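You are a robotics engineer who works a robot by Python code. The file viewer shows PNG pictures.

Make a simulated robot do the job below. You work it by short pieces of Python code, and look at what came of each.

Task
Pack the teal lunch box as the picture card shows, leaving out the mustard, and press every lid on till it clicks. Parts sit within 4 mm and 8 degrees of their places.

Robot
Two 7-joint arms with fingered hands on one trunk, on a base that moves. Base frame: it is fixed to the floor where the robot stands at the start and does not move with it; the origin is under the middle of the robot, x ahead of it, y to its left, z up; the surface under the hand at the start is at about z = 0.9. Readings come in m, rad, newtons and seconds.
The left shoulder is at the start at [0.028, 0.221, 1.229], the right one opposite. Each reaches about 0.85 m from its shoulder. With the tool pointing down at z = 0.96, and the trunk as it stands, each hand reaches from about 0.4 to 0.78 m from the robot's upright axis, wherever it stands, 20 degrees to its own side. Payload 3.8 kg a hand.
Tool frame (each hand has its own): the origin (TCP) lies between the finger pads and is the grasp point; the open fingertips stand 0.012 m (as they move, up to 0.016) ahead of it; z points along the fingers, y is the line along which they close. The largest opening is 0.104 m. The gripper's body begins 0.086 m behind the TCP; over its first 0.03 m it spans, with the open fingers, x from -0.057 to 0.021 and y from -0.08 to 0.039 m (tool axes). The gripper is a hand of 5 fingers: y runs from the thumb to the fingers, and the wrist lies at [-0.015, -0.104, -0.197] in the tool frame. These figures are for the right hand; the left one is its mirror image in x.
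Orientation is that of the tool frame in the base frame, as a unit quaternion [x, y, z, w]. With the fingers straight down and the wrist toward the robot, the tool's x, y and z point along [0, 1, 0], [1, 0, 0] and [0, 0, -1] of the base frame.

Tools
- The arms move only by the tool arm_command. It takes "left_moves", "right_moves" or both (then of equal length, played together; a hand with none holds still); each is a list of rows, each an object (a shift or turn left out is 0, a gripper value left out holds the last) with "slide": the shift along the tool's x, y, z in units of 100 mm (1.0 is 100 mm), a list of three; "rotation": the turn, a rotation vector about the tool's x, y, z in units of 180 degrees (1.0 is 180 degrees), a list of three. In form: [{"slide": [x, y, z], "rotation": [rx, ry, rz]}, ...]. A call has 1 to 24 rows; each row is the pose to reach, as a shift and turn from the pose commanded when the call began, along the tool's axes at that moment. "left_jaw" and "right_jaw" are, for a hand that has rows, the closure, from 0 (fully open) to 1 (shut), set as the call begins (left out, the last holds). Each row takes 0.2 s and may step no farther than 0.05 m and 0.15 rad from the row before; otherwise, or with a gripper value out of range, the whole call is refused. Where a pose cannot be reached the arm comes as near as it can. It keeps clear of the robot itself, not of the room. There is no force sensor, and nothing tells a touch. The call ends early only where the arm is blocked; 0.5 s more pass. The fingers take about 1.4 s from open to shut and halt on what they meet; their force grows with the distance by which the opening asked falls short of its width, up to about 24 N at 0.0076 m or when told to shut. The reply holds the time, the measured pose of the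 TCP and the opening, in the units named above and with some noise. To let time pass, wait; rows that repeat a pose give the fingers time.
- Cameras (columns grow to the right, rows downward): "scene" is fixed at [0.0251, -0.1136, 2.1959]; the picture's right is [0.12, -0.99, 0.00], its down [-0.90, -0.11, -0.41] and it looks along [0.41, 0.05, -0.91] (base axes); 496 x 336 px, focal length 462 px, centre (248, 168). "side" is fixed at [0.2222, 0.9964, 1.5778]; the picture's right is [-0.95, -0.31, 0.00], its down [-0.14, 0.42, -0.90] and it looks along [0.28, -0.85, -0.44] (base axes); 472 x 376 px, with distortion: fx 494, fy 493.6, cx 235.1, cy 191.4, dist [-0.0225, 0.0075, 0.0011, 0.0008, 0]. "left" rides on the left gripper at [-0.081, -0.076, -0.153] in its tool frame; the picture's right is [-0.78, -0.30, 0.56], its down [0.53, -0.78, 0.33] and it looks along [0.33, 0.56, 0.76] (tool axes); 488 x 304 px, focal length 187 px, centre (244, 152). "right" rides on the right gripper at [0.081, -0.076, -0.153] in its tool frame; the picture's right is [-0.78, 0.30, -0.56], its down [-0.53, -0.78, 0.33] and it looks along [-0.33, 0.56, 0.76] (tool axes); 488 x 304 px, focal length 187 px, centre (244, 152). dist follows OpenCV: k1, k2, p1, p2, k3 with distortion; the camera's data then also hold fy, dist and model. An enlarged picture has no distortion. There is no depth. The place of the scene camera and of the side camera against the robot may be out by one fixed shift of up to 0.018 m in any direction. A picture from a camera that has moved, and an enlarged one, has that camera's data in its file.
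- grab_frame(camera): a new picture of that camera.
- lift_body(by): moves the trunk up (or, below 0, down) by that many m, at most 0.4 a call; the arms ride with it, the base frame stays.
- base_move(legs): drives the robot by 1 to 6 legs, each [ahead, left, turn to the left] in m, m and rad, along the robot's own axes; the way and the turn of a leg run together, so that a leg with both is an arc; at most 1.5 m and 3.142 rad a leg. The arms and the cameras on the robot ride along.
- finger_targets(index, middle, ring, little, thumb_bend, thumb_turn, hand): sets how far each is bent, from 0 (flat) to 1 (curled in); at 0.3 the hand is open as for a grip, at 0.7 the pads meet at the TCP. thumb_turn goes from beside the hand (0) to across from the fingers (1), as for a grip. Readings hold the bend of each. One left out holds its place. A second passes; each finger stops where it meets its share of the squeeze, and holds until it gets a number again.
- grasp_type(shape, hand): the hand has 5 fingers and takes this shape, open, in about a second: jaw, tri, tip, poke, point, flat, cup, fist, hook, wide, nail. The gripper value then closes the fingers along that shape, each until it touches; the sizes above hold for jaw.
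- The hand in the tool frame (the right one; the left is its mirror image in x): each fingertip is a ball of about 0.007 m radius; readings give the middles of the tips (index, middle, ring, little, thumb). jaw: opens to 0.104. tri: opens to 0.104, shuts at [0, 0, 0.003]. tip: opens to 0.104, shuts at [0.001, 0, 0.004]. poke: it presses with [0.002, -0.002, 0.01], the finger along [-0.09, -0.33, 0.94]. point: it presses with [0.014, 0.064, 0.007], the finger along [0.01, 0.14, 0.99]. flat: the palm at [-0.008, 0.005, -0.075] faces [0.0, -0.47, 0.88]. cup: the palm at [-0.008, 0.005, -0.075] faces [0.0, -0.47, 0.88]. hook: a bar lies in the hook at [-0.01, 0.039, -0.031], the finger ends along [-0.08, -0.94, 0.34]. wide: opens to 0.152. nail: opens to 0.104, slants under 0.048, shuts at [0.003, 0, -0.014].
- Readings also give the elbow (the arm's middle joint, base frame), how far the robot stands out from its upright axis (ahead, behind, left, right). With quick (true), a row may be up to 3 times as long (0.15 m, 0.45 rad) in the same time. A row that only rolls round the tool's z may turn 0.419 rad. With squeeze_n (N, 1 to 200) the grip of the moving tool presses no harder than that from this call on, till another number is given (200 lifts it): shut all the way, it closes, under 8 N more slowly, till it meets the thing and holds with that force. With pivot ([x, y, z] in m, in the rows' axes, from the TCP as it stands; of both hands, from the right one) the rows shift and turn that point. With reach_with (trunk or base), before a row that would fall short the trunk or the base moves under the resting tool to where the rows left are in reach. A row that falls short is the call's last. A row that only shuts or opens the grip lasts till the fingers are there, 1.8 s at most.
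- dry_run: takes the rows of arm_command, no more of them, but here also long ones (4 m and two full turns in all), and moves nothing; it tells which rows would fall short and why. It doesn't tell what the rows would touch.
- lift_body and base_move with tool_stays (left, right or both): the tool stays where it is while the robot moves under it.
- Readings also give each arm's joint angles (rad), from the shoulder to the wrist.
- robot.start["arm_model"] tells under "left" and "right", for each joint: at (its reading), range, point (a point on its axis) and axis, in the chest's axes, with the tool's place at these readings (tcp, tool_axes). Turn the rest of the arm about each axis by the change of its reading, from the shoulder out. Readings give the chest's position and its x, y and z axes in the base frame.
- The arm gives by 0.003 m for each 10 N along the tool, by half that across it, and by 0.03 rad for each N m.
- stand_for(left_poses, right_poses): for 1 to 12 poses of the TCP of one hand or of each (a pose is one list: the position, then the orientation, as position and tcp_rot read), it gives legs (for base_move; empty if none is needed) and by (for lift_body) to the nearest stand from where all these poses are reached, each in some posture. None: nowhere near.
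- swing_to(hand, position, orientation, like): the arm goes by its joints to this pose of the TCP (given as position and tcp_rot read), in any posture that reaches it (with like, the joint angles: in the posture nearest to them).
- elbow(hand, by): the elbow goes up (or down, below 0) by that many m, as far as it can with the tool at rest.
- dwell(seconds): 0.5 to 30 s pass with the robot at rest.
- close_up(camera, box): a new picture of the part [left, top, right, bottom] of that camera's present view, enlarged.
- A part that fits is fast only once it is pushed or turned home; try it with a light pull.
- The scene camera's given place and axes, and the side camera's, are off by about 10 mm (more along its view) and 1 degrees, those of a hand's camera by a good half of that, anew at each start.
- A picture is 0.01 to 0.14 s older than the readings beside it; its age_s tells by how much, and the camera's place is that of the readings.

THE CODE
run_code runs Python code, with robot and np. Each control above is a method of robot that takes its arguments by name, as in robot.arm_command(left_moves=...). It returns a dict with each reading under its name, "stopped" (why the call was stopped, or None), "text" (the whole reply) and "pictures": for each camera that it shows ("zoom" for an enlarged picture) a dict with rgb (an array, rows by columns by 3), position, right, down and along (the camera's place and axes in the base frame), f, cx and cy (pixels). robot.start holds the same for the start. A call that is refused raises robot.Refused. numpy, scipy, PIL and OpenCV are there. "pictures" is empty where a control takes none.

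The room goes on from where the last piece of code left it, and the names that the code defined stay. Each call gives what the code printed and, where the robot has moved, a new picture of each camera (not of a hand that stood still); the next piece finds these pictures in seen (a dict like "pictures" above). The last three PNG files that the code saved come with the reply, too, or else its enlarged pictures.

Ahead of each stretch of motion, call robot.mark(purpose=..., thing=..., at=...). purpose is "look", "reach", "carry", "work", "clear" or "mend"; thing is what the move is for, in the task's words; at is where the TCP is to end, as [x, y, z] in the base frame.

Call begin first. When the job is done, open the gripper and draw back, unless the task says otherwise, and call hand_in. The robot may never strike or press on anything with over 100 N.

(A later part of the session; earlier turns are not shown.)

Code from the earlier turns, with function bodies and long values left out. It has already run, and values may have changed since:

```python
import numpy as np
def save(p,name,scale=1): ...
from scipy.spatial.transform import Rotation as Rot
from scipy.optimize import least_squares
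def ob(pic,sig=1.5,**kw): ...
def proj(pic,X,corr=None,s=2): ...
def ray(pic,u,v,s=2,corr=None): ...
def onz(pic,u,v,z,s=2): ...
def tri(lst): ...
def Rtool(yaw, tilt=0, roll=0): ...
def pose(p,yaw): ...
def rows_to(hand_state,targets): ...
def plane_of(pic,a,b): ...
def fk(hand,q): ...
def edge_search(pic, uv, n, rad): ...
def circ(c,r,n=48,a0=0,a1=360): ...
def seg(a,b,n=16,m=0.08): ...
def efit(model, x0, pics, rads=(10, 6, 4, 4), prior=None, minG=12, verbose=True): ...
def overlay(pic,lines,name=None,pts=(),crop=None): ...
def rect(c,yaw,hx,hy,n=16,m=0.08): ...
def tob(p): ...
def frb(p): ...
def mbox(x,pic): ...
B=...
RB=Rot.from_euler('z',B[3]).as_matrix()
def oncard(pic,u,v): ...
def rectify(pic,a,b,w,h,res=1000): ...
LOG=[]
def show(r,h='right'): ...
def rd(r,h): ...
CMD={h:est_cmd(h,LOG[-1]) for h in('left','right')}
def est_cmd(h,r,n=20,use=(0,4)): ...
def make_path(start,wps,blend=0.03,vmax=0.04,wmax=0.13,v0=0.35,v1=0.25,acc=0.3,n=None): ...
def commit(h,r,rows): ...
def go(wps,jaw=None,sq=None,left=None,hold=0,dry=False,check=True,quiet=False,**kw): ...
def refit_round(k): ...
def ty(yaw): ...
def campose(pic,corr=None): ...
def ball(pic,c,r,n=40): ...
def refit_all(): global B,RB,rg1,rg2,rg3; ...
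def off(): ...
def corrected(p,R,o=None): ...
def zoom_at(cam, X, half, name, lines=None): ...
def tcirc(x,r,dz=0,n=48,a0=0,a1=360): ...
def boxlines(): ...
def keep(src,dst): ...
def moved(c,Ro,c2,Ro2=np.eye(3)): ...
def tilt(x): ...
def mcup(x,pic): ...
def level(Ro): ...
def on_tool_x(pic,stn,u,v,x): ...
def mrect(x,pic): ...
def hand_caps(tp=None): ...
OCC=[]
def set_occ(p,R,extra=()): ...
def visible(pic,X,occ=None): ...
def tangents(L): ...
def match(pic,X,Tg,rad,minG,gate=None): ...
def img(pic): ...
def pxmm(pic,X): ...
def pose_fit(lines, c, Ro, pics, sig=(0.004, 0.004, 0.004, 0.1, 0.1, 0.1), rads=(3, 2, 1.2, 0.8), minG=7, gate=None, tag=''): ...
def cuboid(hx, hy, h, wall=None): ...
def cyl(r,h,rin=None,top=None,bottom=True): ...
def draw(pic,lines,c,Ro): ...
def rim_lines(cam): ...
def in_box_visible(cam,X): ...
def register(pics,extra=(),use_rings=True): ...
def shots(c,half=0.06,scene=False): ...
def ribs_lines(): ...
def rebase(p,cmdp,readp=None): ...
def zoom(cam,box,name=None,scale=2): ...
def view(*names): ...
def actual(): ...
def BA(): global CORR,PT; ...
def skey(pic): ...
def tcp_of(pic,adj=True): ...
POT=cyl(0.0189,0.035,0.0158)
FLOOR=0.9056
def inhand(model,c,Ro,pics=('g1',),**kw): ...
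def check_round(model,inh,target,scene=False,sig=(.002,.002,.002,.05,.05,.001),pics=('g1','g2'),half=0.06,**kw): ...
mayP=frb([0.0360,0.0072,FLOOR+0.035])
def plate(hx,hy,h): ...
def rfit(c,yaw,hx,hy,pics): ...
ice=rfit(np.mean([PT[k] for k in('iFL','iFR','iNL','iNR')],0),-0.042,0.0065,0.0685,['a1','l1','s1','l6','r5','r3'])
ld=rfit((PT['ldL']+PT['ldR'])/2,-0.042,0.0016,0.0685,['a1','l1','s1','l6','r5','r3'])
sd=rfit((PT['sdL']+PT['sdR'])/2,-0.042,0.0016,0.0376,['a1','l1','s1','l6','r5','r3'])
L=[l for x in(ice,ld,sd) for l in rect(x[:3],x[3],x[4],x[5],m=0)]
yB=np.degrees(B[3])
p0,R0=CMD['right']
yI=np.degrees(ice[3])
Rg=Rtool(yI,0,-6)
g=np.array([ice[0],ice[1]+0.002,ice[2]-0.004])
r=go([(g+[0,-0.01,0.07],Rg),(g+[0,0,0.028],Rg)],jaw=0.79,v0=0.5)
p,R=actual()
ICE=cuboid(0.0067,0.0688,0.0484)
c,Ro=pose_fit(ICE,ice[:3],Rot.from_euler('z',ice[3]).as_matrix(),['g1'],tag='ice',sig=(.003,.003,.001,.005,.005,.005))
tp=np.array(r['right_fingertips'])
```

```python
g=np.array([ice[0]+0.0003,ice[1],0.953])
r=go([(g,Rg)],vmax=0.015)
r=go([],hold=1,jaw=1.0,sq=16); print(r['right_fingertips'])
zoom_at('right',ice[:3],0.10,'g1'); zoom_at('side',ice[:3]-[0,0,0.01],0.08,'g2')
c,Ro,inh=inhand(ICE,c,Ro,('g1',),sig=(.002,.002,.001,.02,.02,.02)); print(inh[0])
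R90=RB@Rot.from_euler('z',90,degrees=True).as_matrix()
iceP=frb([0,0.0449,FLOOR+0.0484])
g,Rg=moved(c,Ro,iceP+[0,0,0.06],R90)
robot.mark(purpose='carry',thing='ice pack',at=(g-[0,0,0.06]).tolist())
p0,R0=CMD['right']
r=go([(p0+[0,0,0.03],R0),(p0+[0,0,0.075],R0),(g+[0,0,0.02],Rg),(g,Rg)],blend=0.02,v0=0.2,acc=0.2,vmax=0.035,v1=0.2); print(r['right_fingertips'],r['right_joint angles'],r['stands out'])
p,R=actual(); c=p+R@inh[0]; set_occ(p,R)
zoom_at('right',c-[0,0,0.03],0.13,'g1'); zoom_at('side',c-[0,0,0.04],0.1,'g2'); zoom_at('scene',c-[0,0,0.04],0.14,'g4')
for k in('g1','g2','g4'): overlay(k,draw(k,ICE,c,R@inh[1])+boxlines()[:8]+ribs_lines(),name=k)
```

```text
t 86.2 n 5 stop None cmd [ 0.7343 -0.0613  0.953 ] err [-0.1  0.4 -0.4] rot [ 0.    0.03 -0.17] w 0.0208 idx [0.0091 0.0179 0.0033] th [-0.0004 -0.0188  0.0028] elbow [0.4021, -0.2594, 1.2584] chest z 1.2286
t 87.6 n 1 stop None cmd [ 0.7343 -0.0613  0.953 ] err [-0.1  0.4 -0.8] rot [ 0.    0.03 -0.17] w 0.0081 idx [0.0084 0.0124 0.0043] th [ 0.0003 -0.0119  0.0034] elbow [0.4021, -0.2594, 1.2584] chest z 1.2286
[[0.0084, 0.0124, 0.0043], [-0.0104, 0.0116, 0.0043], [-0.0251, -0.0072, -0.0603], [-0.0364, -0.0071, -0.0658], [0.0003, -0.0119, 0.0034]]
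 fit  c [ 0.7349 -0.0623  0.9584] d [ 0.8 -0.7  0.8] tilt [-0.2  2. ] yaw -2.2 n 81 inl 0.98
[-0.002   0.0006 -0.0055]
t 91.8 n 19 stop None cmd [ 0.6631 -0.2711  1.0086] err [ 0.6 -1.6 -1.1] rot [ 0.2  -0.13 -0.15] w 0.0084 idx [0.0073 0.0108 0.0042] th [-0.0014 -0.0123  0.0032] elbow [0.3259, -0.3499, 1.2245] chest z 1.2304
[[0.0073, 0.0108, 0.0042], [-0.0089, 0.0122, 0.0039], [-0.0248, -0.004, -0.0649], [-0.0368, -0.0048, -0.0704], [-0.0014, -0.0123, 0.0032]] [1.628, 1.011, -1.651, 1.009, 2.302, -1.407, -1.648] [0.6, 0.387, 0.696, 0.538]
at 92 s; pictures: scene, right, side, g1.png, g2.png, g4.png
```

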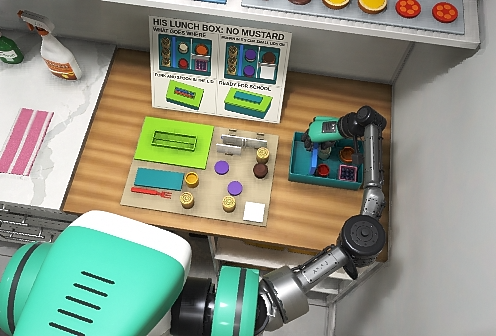

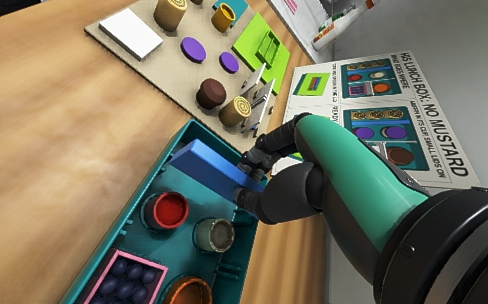

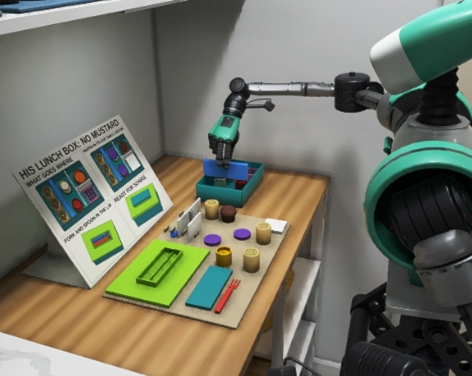

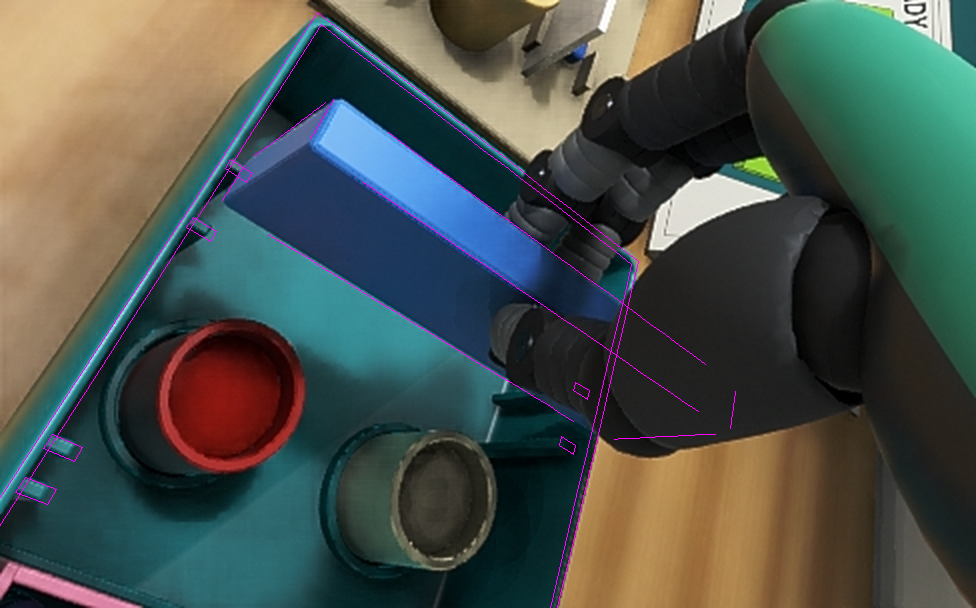

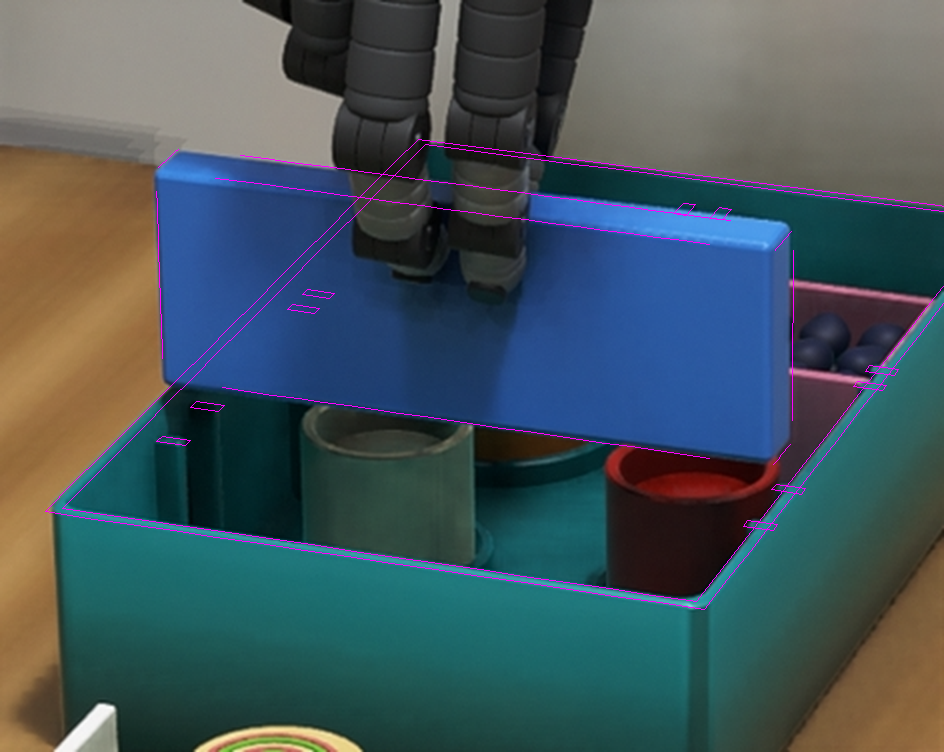

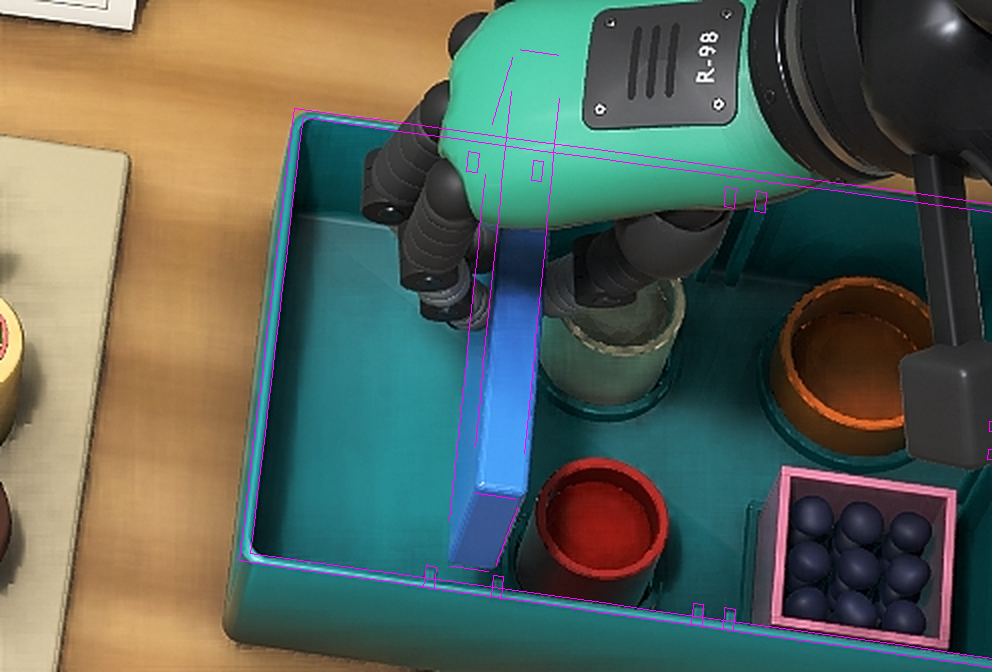

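```python
ICE=cuboid(0.0066,0.0684,0.048)
def rep(c,Ro,target,Rt,half,h):
    for s in(1,-1):
        a=c+Ro@np.array([0,s*half,-h]); b=target+Rt@np.array([0,s*half,-h]); print('  bottom end',s,((a-b)@RB*1000).round(1))
Ri=R@inh[1]
for pics in(('g1',),('g2','g4'),('g1','g2','g4')):
    c1,R1=pose_fit(ICE,c,Ri,list(pics),sig=(.002,.002,.002,.03,.03,.03),rads=(2,1.2,0.8),tag=str(pics)); rep(c1,R1,iceP,R90,0.0684,0.048)
zoom_at('right',frb([-0.066,0.045,0.96]),0.035,'g5'); overlay('g5',draw('g5',ICE,c1,R1)+boxlines()[:8]+ribs_lines(),name='g5')
zoom_at('side',frb([0.04,0.045,0.975]),0.05,'g6'); overlay('g6',draw('g6',ICE,c1,R1)+ribs_lines(),name='g6')
```

```text
fit ('g1',) c [ 0.6643 -0.2715  1.0143] d [-0.2 -0.6  0.6] tilt [0.9 0.7] yaw 88.2 n 88 inl 0.94
  bottom end 1 [-0.3 -0.4 61.2]
  bottom end -1 [-0.3  0.5 59.4]
 fit ('g2', 'g4') c [ 0.6653 -0.2718  1.0133] d [ 0.8 -0.9 -0.4] tilt [ 1.5 -0. ] yaw 88.3 n 213 inl 0.92
  bottom end 1 [ 1.3 -0.3 59.4]
  bottom end -1 [ 1.3  0.8 59.3]
 fit ('g1', 'g2', 'g4') c [ 0.6648 -0.271   1.0141] d [ 0.3 -0.1  0.4] tilt [1.1 0.1] yaw 88.6 n 282 inl 0.86
  bottom end 1 [ 0.6 -0.3 60.3]
  bottom end -1 [ 0.6  1.6 59.9]
at 92 s; pictures: g5.png, g6.png
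```

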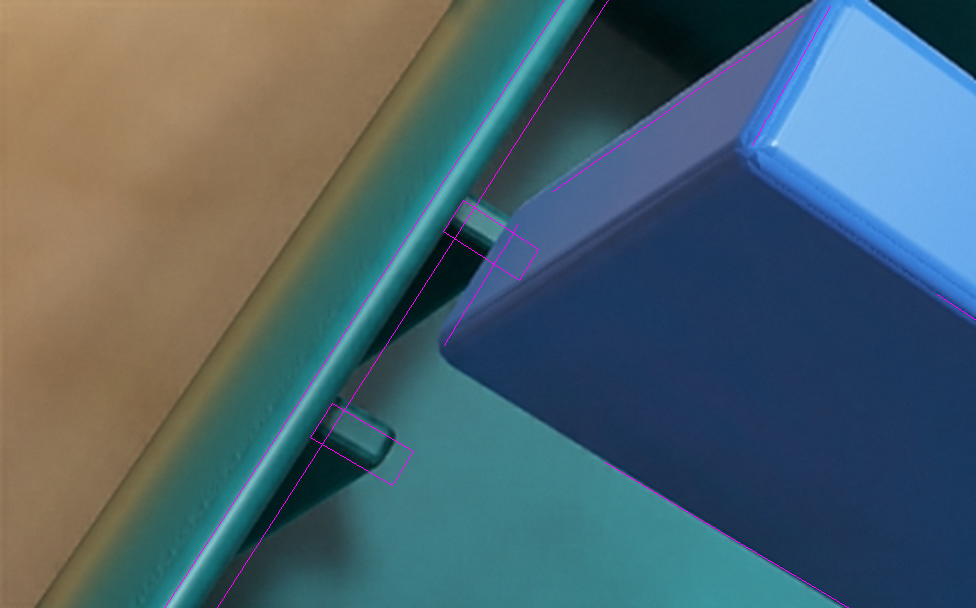

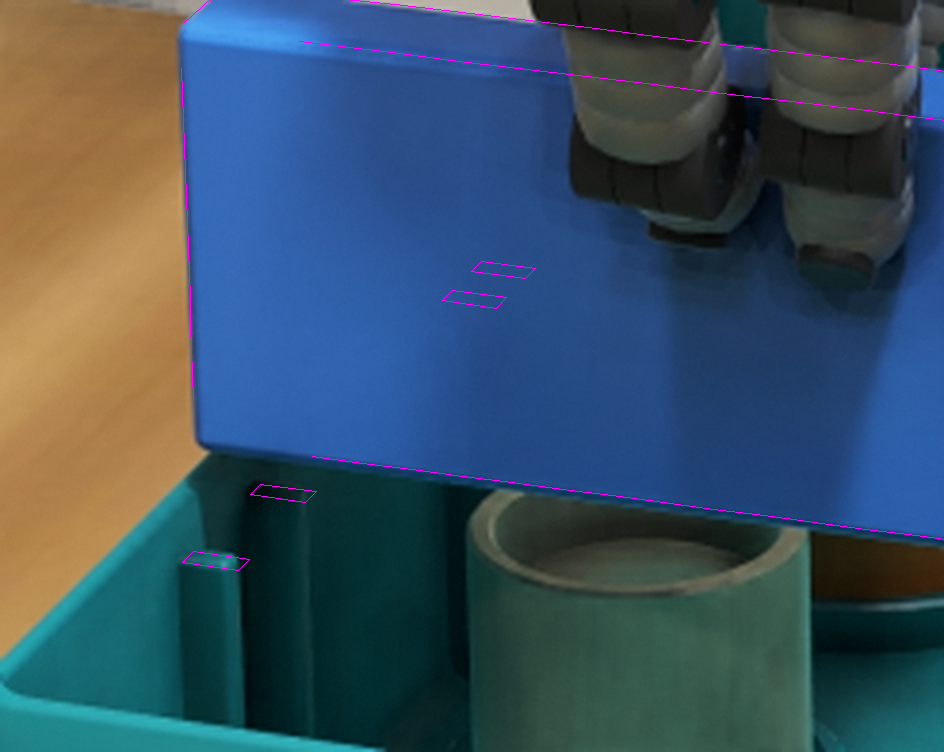

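```python
cE=np.array([0.6651,-0.2717,1.0135]); RE=Rot.from_rotvec(np.radians([1.2,0.1,0])).as_matrix()@Rot.from_euler('z',88.3,degrees=True).as_matrix()
g,Rg=moved(cE,RE,iceP+[0,0,0.04],R90)
r=go([(g+[0,0,0.015],Rg),(g,Rg)],vmax=0.007,blend=0.002,v0=0.6); print(r['right_fingertips'])
c=iceP+[0,0,0.04]; p,R=actual(); set_occ(p,R)
zoom_at('right',frb([-0.06,0.045,0.965]),0.05,'g1'); zoom_at('side',c-[0,0,0.03],0.1,'g2'); zoom_at('scene',c-[0,0,0.03],0.12,'g4')
c1,R1=pose_fit(ICE,c,R90,['g2','g4'],sig=(.002,.002,.002,.03,.03,.03),rads=(2,1.2,0.8)); rep(c1,R1,iceP,R90,0.0684,0.048)
view('g1','g2','g4')
```

```text
t 93.1 n 5 stop None cmd [ 0.662  -0.2703  0.9891] err [ 0.5 -0.9  1.2] rot [ 0.04 -0.23 -0.22] w 0.0084 idx [0.0073 0.0108 0.0042] th [-0.0014 -0.0123  0.0032] elbow [0.326, -0.353, 1.2205] chest z 1.2304
[[0.0073, 0.0108, 0.0042], [-0.0089, 0.0122, 0.0039], [-0.0248, -0.004, -0.0649], [-0.0368, -0.0048, -0.0704], [-0.0014, -0.0123, 0.0032]]
 fit  c [ 0.6641 -0.2712  0.9944] d [ 0.1 -0.4  0.4] tilt [ 0.4 -0.2] yaw 87.8 n 164 inl 0.95
  bottom end 1 [ 0.3 -0.1 40.2]
  bottom end -1 [ 0.3 -0.1 40.7]
at 93 s; pictures: scene, right, side, g1.png, g2.png, g4.png
```

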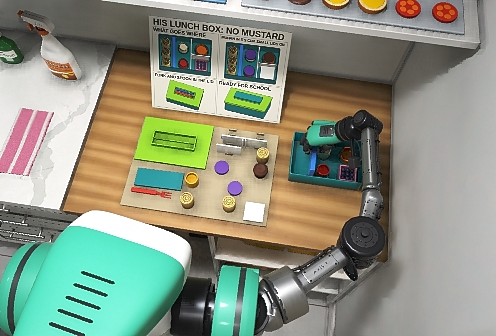

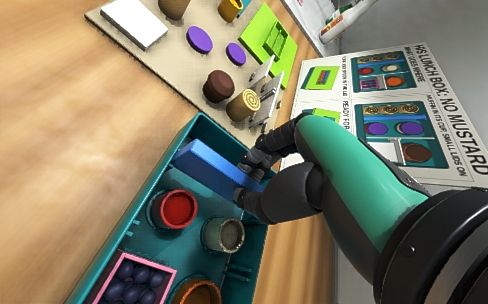

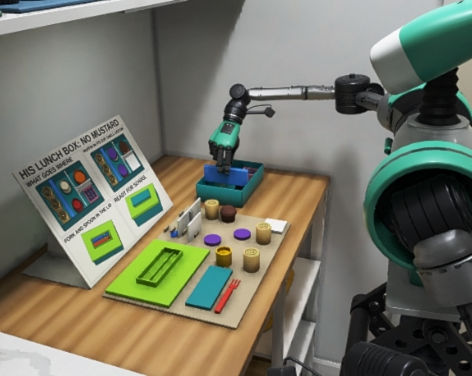

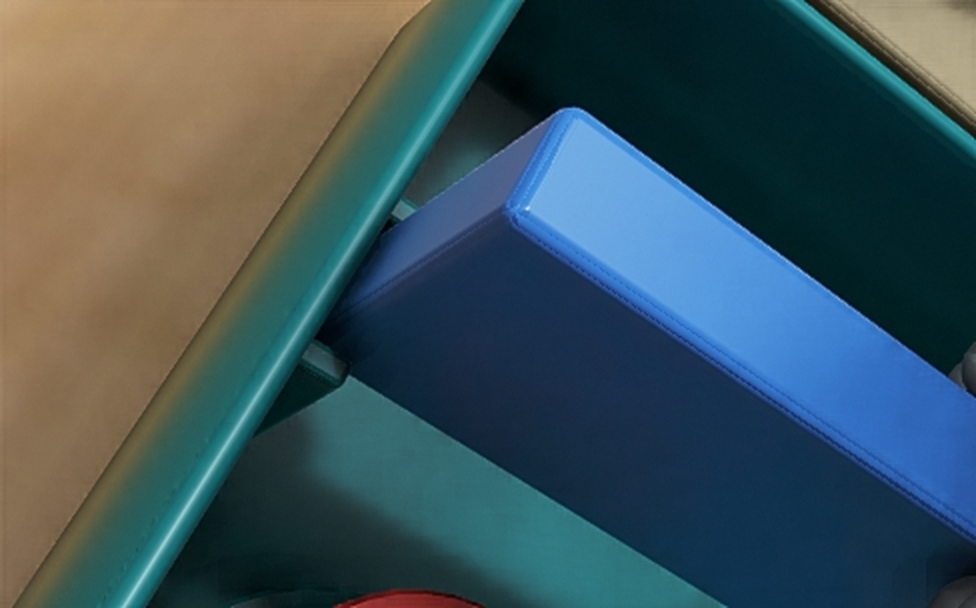

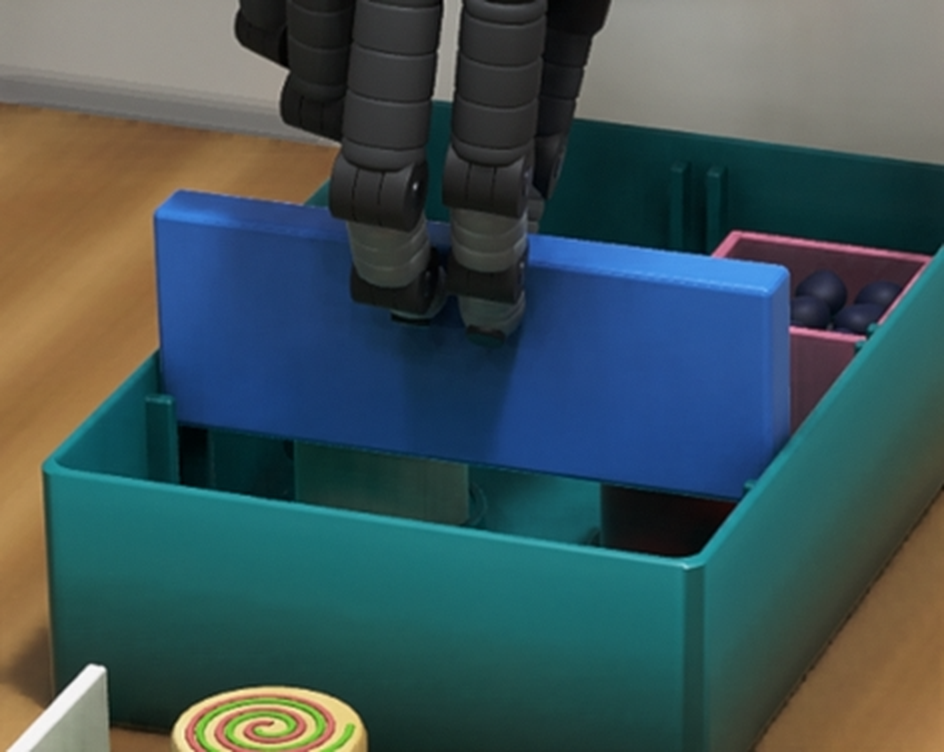

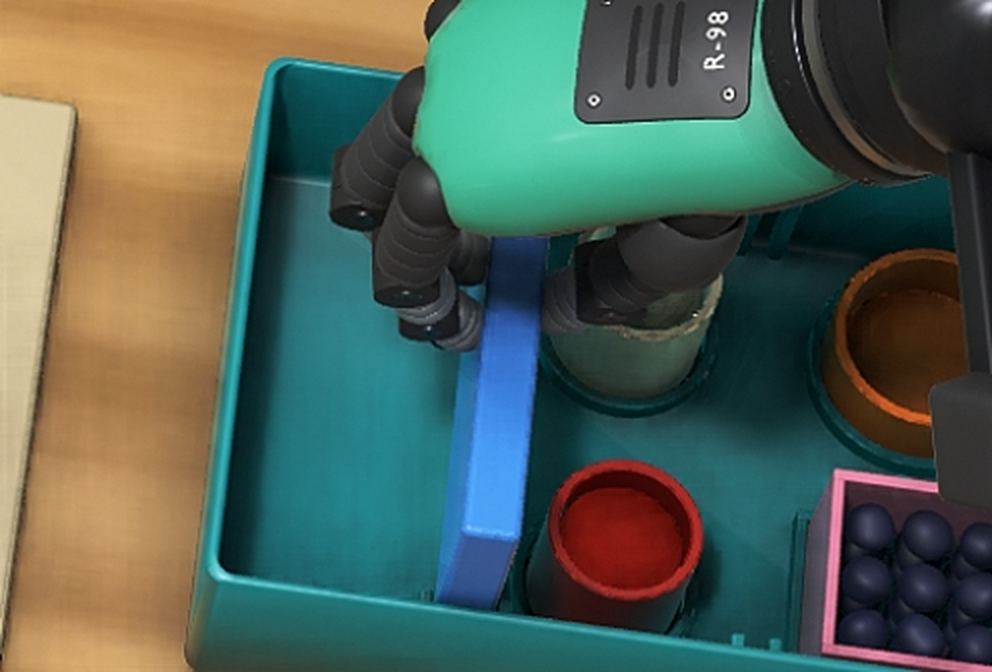

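```python
p0,R0=CMD['right']; g=p0+[-0.0002,0,-0.042]
r=go([(g,R0)],vmax=0.012,v1=0.2,acc=0.25); print(r['right_fingertips'])
p,R=actual(); set_occ(p,R); zoom_at('side',iceP,0.1,'g2'); zoom_at('scene',iceP,0.12,'g4')
def top_only(hx,hy): return lambda cam: rect([0,0,0],0,hx,hy,n=24,m=0.08)
c1,R1=pose_fit(top_only(0.0066,0.0684),iceP,R90,['g2','g4'],sig=(.002,.002,.003,.01,.03,.03),rads=(3,2,1.2,0.8)); print(tob(c1))
view('g2')
```

```text
t 94.8 n 7 stop None cmd [ 0.6618 -0.2703  0.9471] err [-0.   0.3  0.6] rot [ 0.04 -0.23 -0.22] w 0.0084 idx [0.0073 0.0108 0.0042] th [-0.0014 -0.0123  0.0032] elbow [0.3296, -0.3529, 1.2105] chest z 1.2333
[[0.0073, 0.0108, 0.0042], [-0.0089, 0.0122, 0.0039], [-0.0248, -0.004, -0.0649], [-0.0368, -0.0048, -0.0704], [-0.0014, -0.0123, 0.0032]]
 fit  c [ 0.6646 -0.27    0.9544] d [0.5 0.7 0.4] tilt [-1.7  0.4] yaw 87.9 n 127 inl 0.94
[0.0005 0.0456 0.9544]
at 95 s; pictures: scene, right, side, g2.png
```

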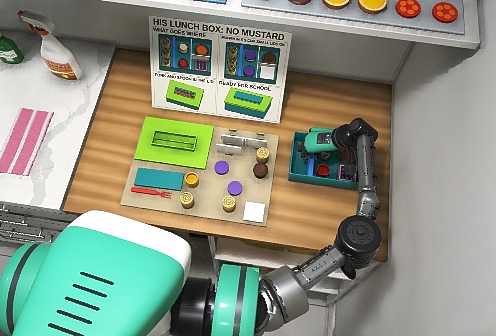

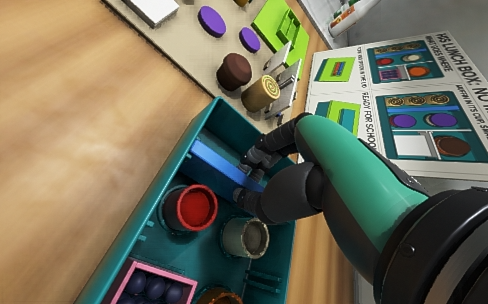

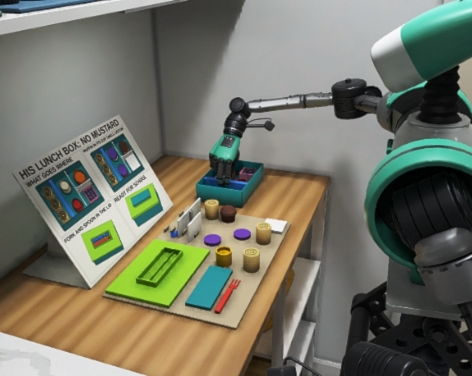

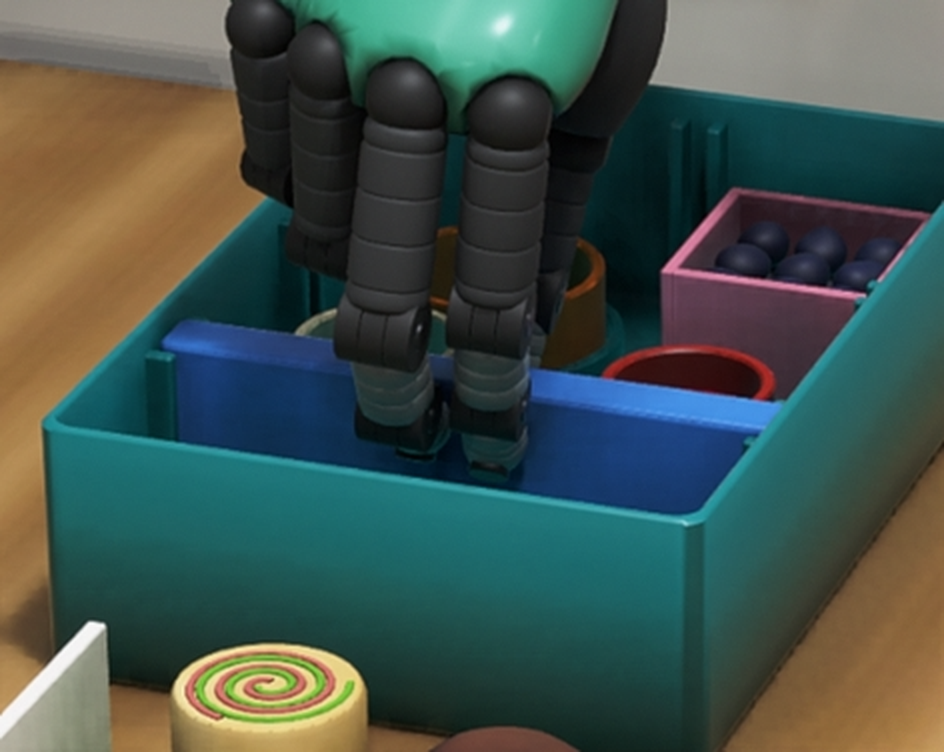

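```python
p0,R0=CMD['right']
robot.mark(purpose='clear',thing='ice pack',at=(p0+[0,0,0.05]).tolist())
r=go([],hold=1,jaw=0.82)
yL=np.degrees(ld[3]); Rg=Rtool(yL,0,-9); g=np.array([ld[0]-0.0028,ld[1],ld[2]-0.0055])
robot.mark(purpose='reach',thing='long divider',at=g.tolist())
r=go([(p0+[0,0,0.06],R0),(g+[0,0,0.06],Rg),(g+[0,0,0.028],Rg)],v0=0.25,blend=0.025); print(r['right_fingertips'])
p,R=actual(); set_occ(p,R); zoom_at('right',ld[:3],0.09,'g1'); zoom_at('side',ld[:3]+[0,0,0.01],0.08,'g2')
LD=cuboid(0.0018,0.0686,0.05)
c,Ro=pose_fit(LD,ld[:3],Rot.from_euler('z',ld[3]).as_matrix(),['g1'],tag='ld',sig=(.002,.002,.001,.005,.005,.005),rads=(1.5,1,0.8))
tp=np.array(r['right_fingertips'])
for k in('g1','g2'): overlay(k,draw(k,LD,c,Ro)+[ball(k,p+R@tp[i],0.0065 if i<4 else 0.0077) for i in(0,1,4)]+[ball(k,p+R@tp[4]-[0,0,0.028],0.0077)],name=k)
print('ribs',[(onz('l6',*a,0.9565)-ld[:3])*1000 for a in((661,298),(696,281))])
```

```text
t 96.3 n 1 stop None cmd [ 0.6618 -0.2703  0.9471] err [-0.1  0.3  0.1] rot [ 0.04 -0.23 -0.22] w 0.0175 idx [0.0083 0.0158 0.0039] th [-0.0001 -0.0181  0.0025] elbow [0.3296, -0.3529, 1.2105] chest z 1.2333
t 100.5 n 18 stop None cmd [ 0.6931 -0.0596  0.9828] err [-0.7  1.3  1. ] rot [-0.    0.04 -0.08] w 0.0177 idx [0.0081 0.0164 0.0042] th [-0.0001 -0.0181  0.0025] elbow [0.3882, -0.2805, 1.2716] chest z 1.2334
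[[0.0081, 0.0164, 0.0042], [-0.0087, 0.0156, 0.0037], [-0.0245, -0.0069, -0.0551], [-0.0361, -0.0087, -0.0627], [-0.0001, -0.0181, 0.0025]]
 fit ld c [ 0.695  -0.0588  0.9606] d [-0.9  0.8  0.4] tilt [-0.2  0.3] yaw -2.4 n 88 inl 0.93
ribs [array([-4.1739,  3.9554, -3.7544]), array([-4.7695, -4.985 , -3.7544])]
at 100 s; pictures: scene, right, side, g1.png, g2.png
```

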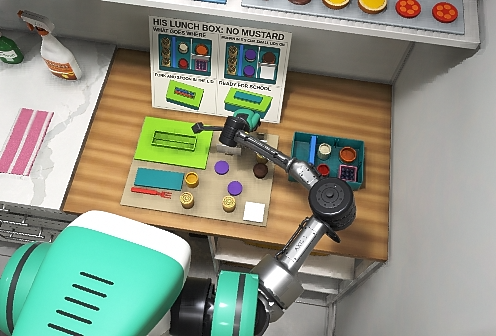

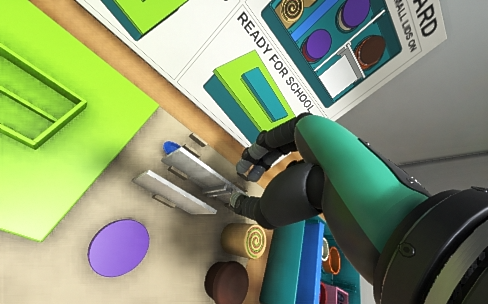

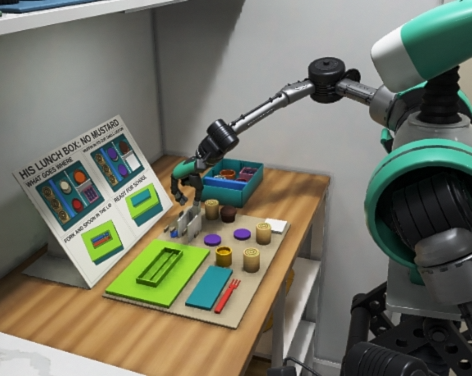

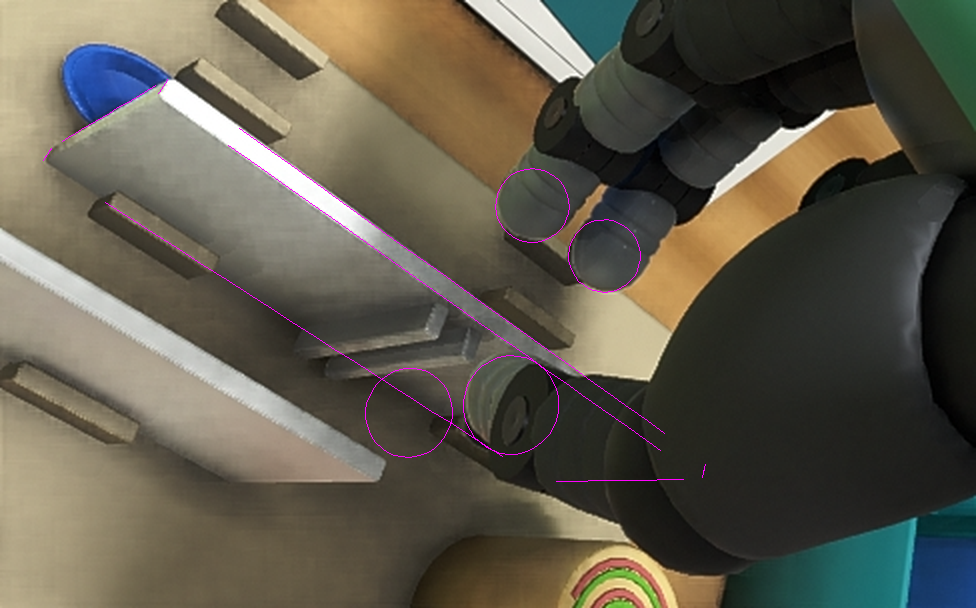

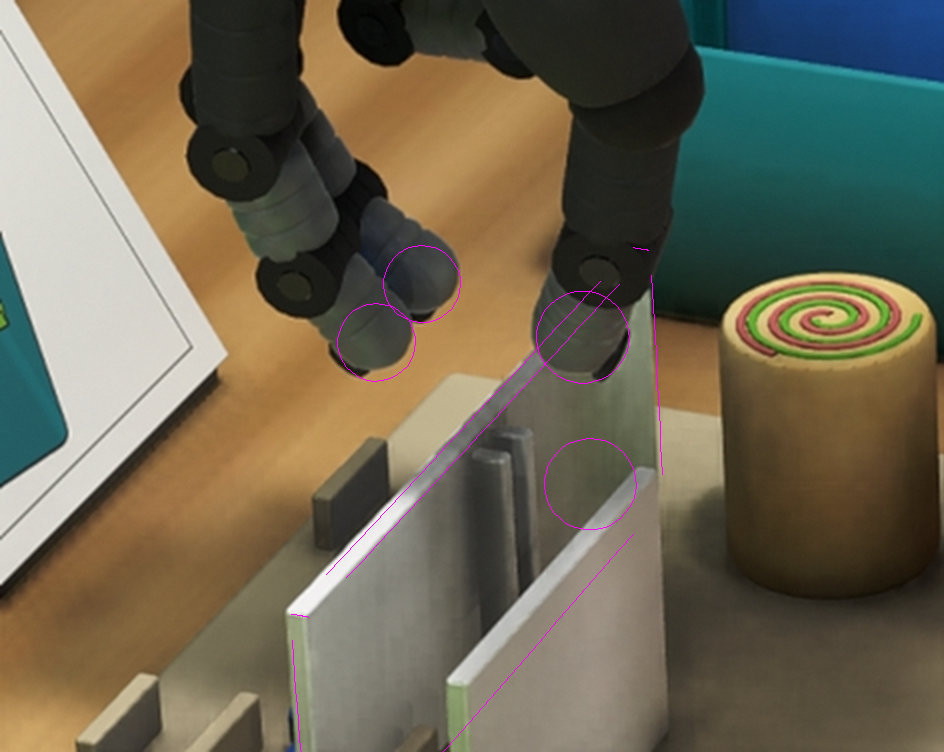

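```python
g=np.array([0.6936,ld[1]-0.0003,ld[2]-0.0055])
r=go([(g,Rg)],vmax=0.012,jaw=0.85)
r=go([],hold=1,jaw=1.0,sq=16); print(r['right_fingertips'])
zoom_at('right',ld[:3],0.09,'g1'); zoom_at('side',ld[:3]-[0,0,0.01],0.08,'g2')
c,Ro,inh=inhand(LD,c,Ro,('g1','g2'),sig=(.002,.002,.001,.03,.03,.03),rads=(2,1.2,0.8)); print(inh[0])
for k in('g1','g2'): overlay(k,draw(k,LD,c,Ro),name=k)
```

```text
t 101.8 n 5 stop None cmd [ 0.6936 -0.0599  0.9548] err [ 0.2 -0.1  0.3] rot [-0.01  0.05 -0.  ] w 0.0149 idx [0.0083 0.0152 0.0031] th [ 0.0002 -0.0159  0.0031] elbow [0.3908, -0.2832, 1.2575] chest z 1.2334
t 103.2 n 1 stop None cmd [ 0.6936 -0.0599  0.9548] err [ 0.3 -0.1  0.5] rot [-0.01  0.05 -0.  ] w 0.0056 idx [0.0085 0.0105 0.0043] th [ 0.0001 -0.0088  0.0026] elbow [0.3908, -0.2832, 1.2575] chest z 1.2334
[[0.0085, 0.0105, 0.0043], [-0.0087, 0.0106, 0.0037], [-0.0242, -0.0067, -0.0604], [-0.0362, -0.0067, -0.0664], [0.0001, -0.0088, 0.0026]]
 fit  c [ 0.694  -0.0588  0.9614] d [-1.  -0.   0.8] tilt [-1.4 -1.5] yaw -2.0 n 97 inl 0.80
[-0.0001  0.0003 -0.0065]
at 103 s; pictures: scene, right, side, g1.png, g2.png
```

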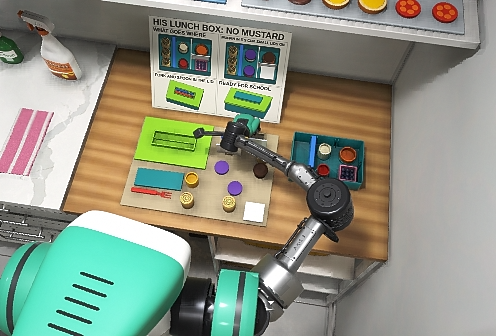

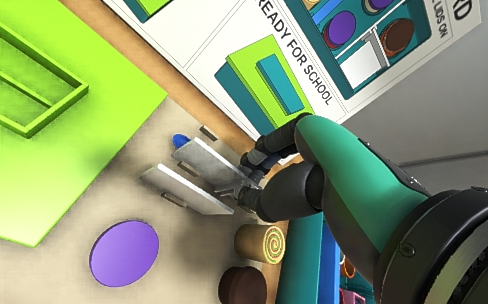

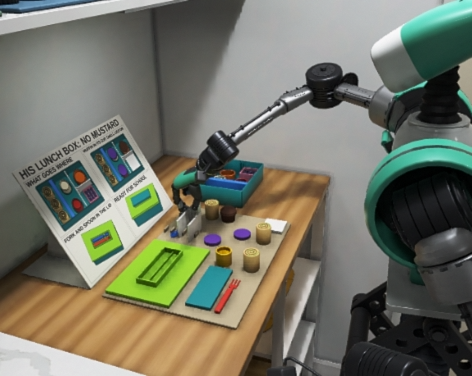

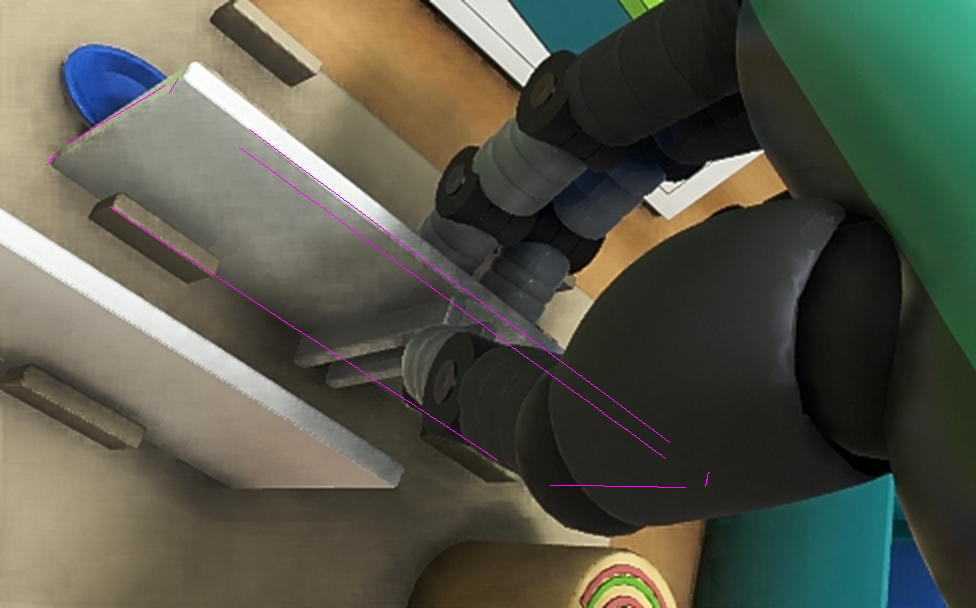

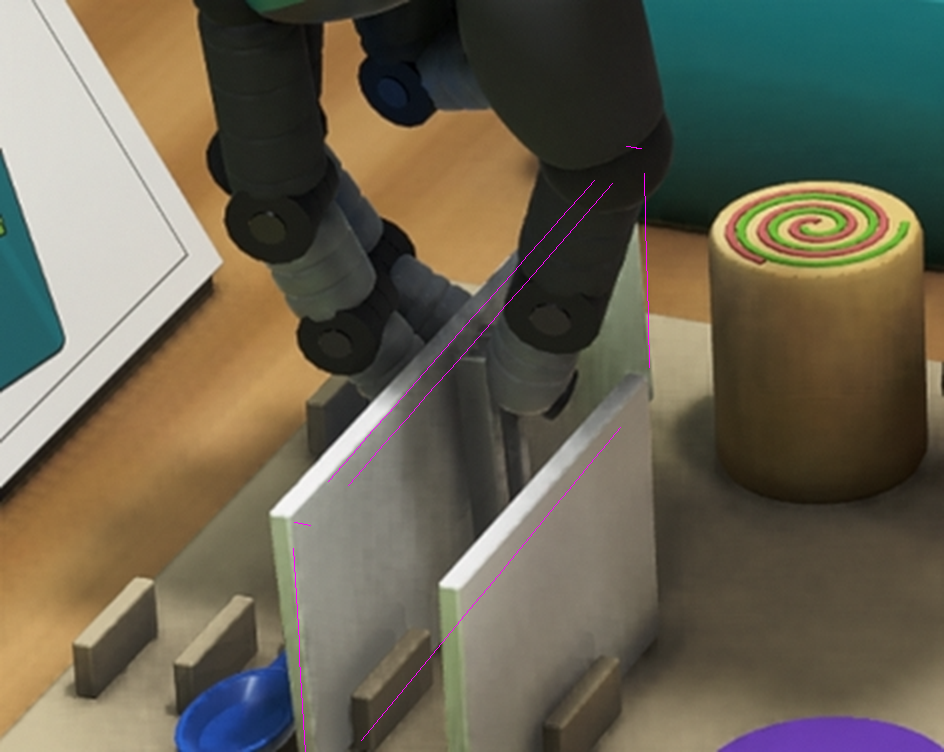

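```python
c,Ro,inh=inhand(LD,[0.6974,-0.0598,0.9603],Rot.from_euler('y',1.2,degrees=True).as_matrix()@Rot.from_euler('z',ld[3]).as_matrix(),('g1','g2'),sig=(.001,.001,.001,.02,.02,.02),rads=(1.2,0.8,0.8)); print(inh[0])
ldP=frb([0,-0.0249,FLOOR+0.05])
g,Rg=moved(c,Ro,ldP+[0,0,0.059],R90)
robot.mark(purpose='carry',thing='long divider',at=(g-[0,0,0.059]).tolist())
p0,R0=CMD['right']
r=go([(p0+[0,0,0.03],R0),(p0+[0,0,0.075],R0),(g+[0,0,0.02],Rg),(g,Rg)],blend=0.02,v0=0.2,acc=0.2,vmax=0.035,v1=0.2); print(r['right_fingertips'],r['right_joint angles'],r['stands out'])
p,R=actual(); c=p+R@inh[0]; set_occ(p,R)
zoom_at('right',c-[0.02,0,0.03],0.10,'g1'); zoom_at('side',c-[0,0,0.04],0.1,'g2'); zoom_at('scene',c-[0,0,0.04],0.14,'g4')
for k in('g1','g2','g4'): overlay(k,draw(k,LD,c,R@inh[1])+boxlines()[:8]+ribs_lines(),name=k)
```

```text
fit  c [ 0.6972 -0.0593  0.9614] d [-0.2  0.5  1.1] tilt [-0.8  1.7] yaw -2.7 n 151 inl 0.83
[-0.0004  0.0035 -0.0065]
t 107.4 n 19 stop None cmd [ 0.662  -0.3439  1.0078] err [ 0.8 -0.5 -0.5] rot [-0.26  0.14 -0.07] w 0.0057 idx [0.0093 0.0091 0.0034] th [ 0.0001 -0.0088  0.0026] elbow [0.3347, -0.343, 1.2277] chest z 1.2333
[[0.0093, 0.0091, 0.0034], [-0.0093, 0.0096, 0.003], [-0.0252, -0.0043, -0.0659], [-0.0376, -0.0066, -0.0701], [0.0001, -0.0088, 0.0026]] [1.63, 0.963, -1.689, 0.719, 2.346, -1.532, -1.874] [0.595, 0.387, 0.696, 0.613]
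at 107 s; pictures: scene, right, side, g1.png, g2.png, g4.png
```

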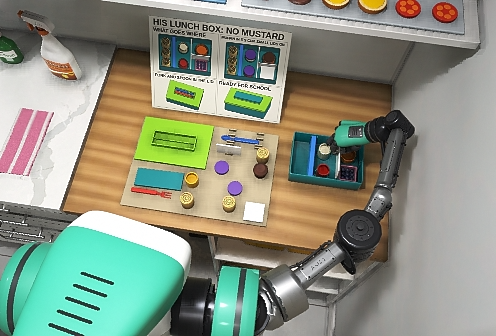

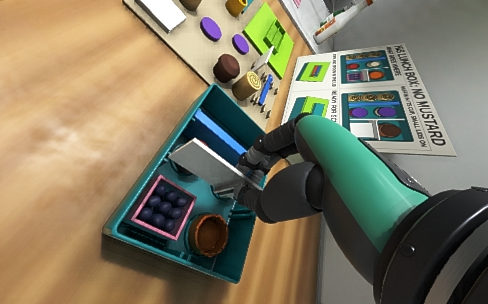

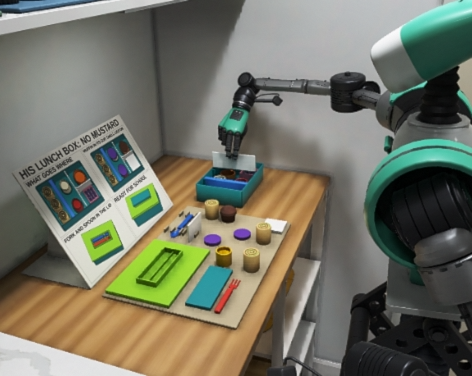

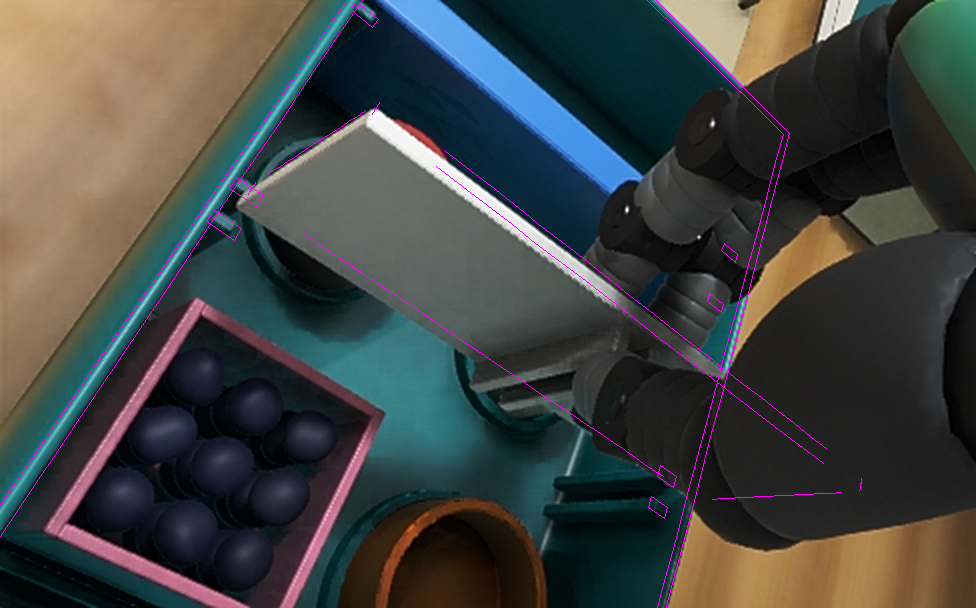

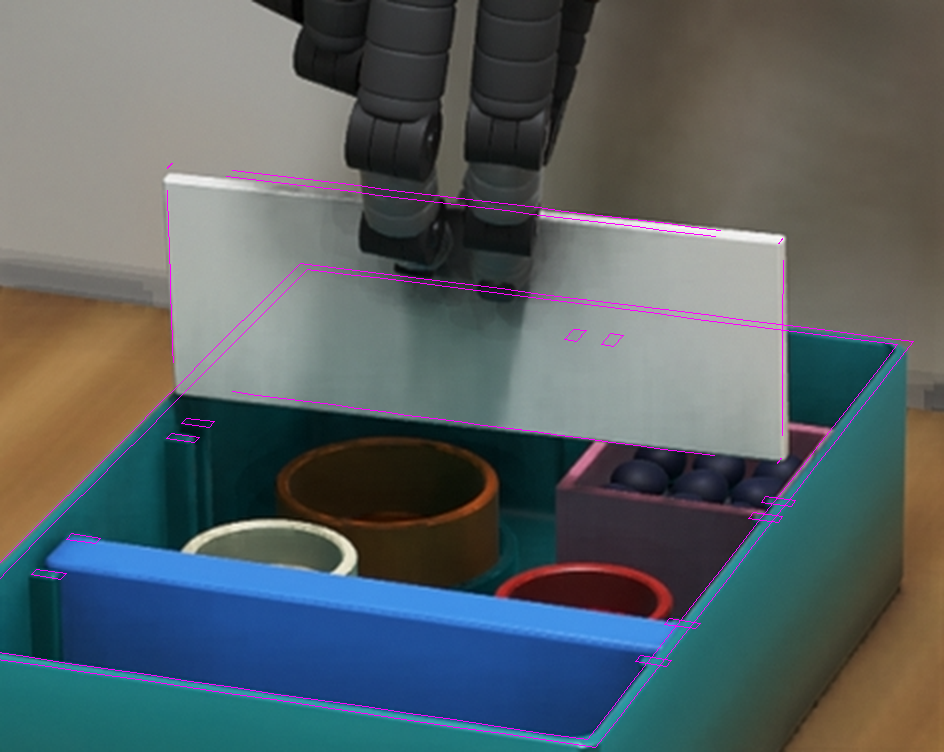

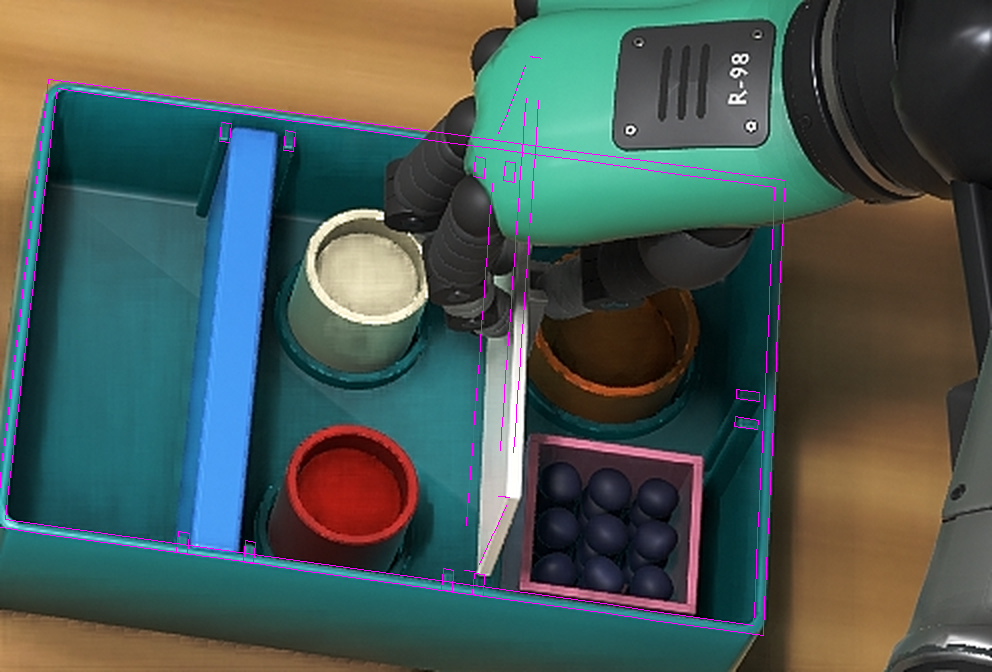

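```python
def pnp(obs,c,Ro,sig=(.005,.005,.005,.1,.1,.1)):
    def res(x):
        Rn=Rot.from_rotvec(x[3:]).as_matrix()@Ro
        return np.concatenate([(proj(pic,c+x[:3]+Rn@np.array(P))-np.array(uv))/1.5 for pic,P,uv in obs]+[x/np.array(sig)])
    s=least_squares(res,np.zeros(6),x_scale=0.001); x=s.x; Rn=Rot.from_rotvec(x[3:]).as_matrix()@Ro
    print(' pnp',c+x[:3],'tilt',np.degrees(np.cross([0,0,1],Rn[:,2]))[:2].round(1),'yaw %.1f'%np.degrees(np.arctan2(Rn[1,0],Rn[0,0])),'res',res(x)[:-6].round(1))
    return c+x[:3],Rn
t_=0.0018;l_=0.0686;h_=0.05
obs=[('g2',(t_,-l_,0),(163.5,182)),('g2',(t_,l_,0),(779,243)),('g2',(t_,-l_,-h_),(175,392)),('g2',(t_,l_,-h_),(783,460)),('g4',(0,l_,0),(514,497)),('g4',(0,l_,-h_),(482,575)),('g1',(-t_,l_,0),(366,118)),('g1',(t_,l_,0),(375,107)),('g1',(-t_,l_,-h_),(238,206))]
c1,R1=pnp(obs,c,R@inh[1]); rep(c1,R1,ldP,R90,l_,h_)
for pics in(('g1',),('g2','g4'),('g1','g2','g4')):
    c2,R2=pose_fit(LD,c1,R1,list(pics),sig=(.001,.001,.001,.02,.02,.02),rads=(1.0,0.8,0.8),tag=str(pics)); rep(c2,R2,ldP,R90,l_,h_)
zoom_at('right',frb([-0.066,-0.025,0.96]),0.03,'g5'); overlay('g5',draw('g5',LD,c2,R2)+boxlines()[:8]+ribs_lines(),name='g5')
overlay('g4',draw('g4',LD,c2,R2),name='g4'); overlay('g1',draw('g1',LD,c2,R2),name='g1')
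```

```text
pnp [ 0.6618 -0.339   1.0136] tilt [-2.1  0.6] yaw 89.8 res [-0.3 -1.   1.9 -0.2  0.1  0.5  1.2 -0.4 -3.2  1.1 -0.7 -0.   0.9  3.   0.8 -0.6 -0.2  0.2]
  bottom end 1 [-0.1 -2.7 58.7]
  bottom end -1 [-0.2  2.  57.3]
 fit ('g1',) c [ 0.6615 -0.3401  1.0134] d [-0.3 -1.1 -0.2] tilt [-2.2  0.7] yaw 89.4 n 88 inl 0.94
  bottom end 1 [-0.5 -3.4 58.6]
  bottom end -1 [-0.5  0.3 57. ]
 fit ('g2', 'g4') c [ 0.6623 -0.3407  1.0127] d [ 0.5 -1.7 -0.9] tilt [-1.6  0.5] yaw 89.5 n 216 inl 0.97
  bottom end 1 [ 0.5 -3.6 57.7]
  bottom end -1 [ 0.4  0.4 56.5]
 fit ('g1', 'g2', 'g4') c [ 0.6618 -0.3397  1.0132] d [ 0.  -0.7 -0.4] tilt [-2.2  0.6] yaw 89.8 n 286 inl 0.86
  bottom end 1 [-0.  -3.4 58.3]
  bottom end -1 [-0.1  1.2 57. ]
at 107 s; pictures: g5.png, g4.png, g1.png
```

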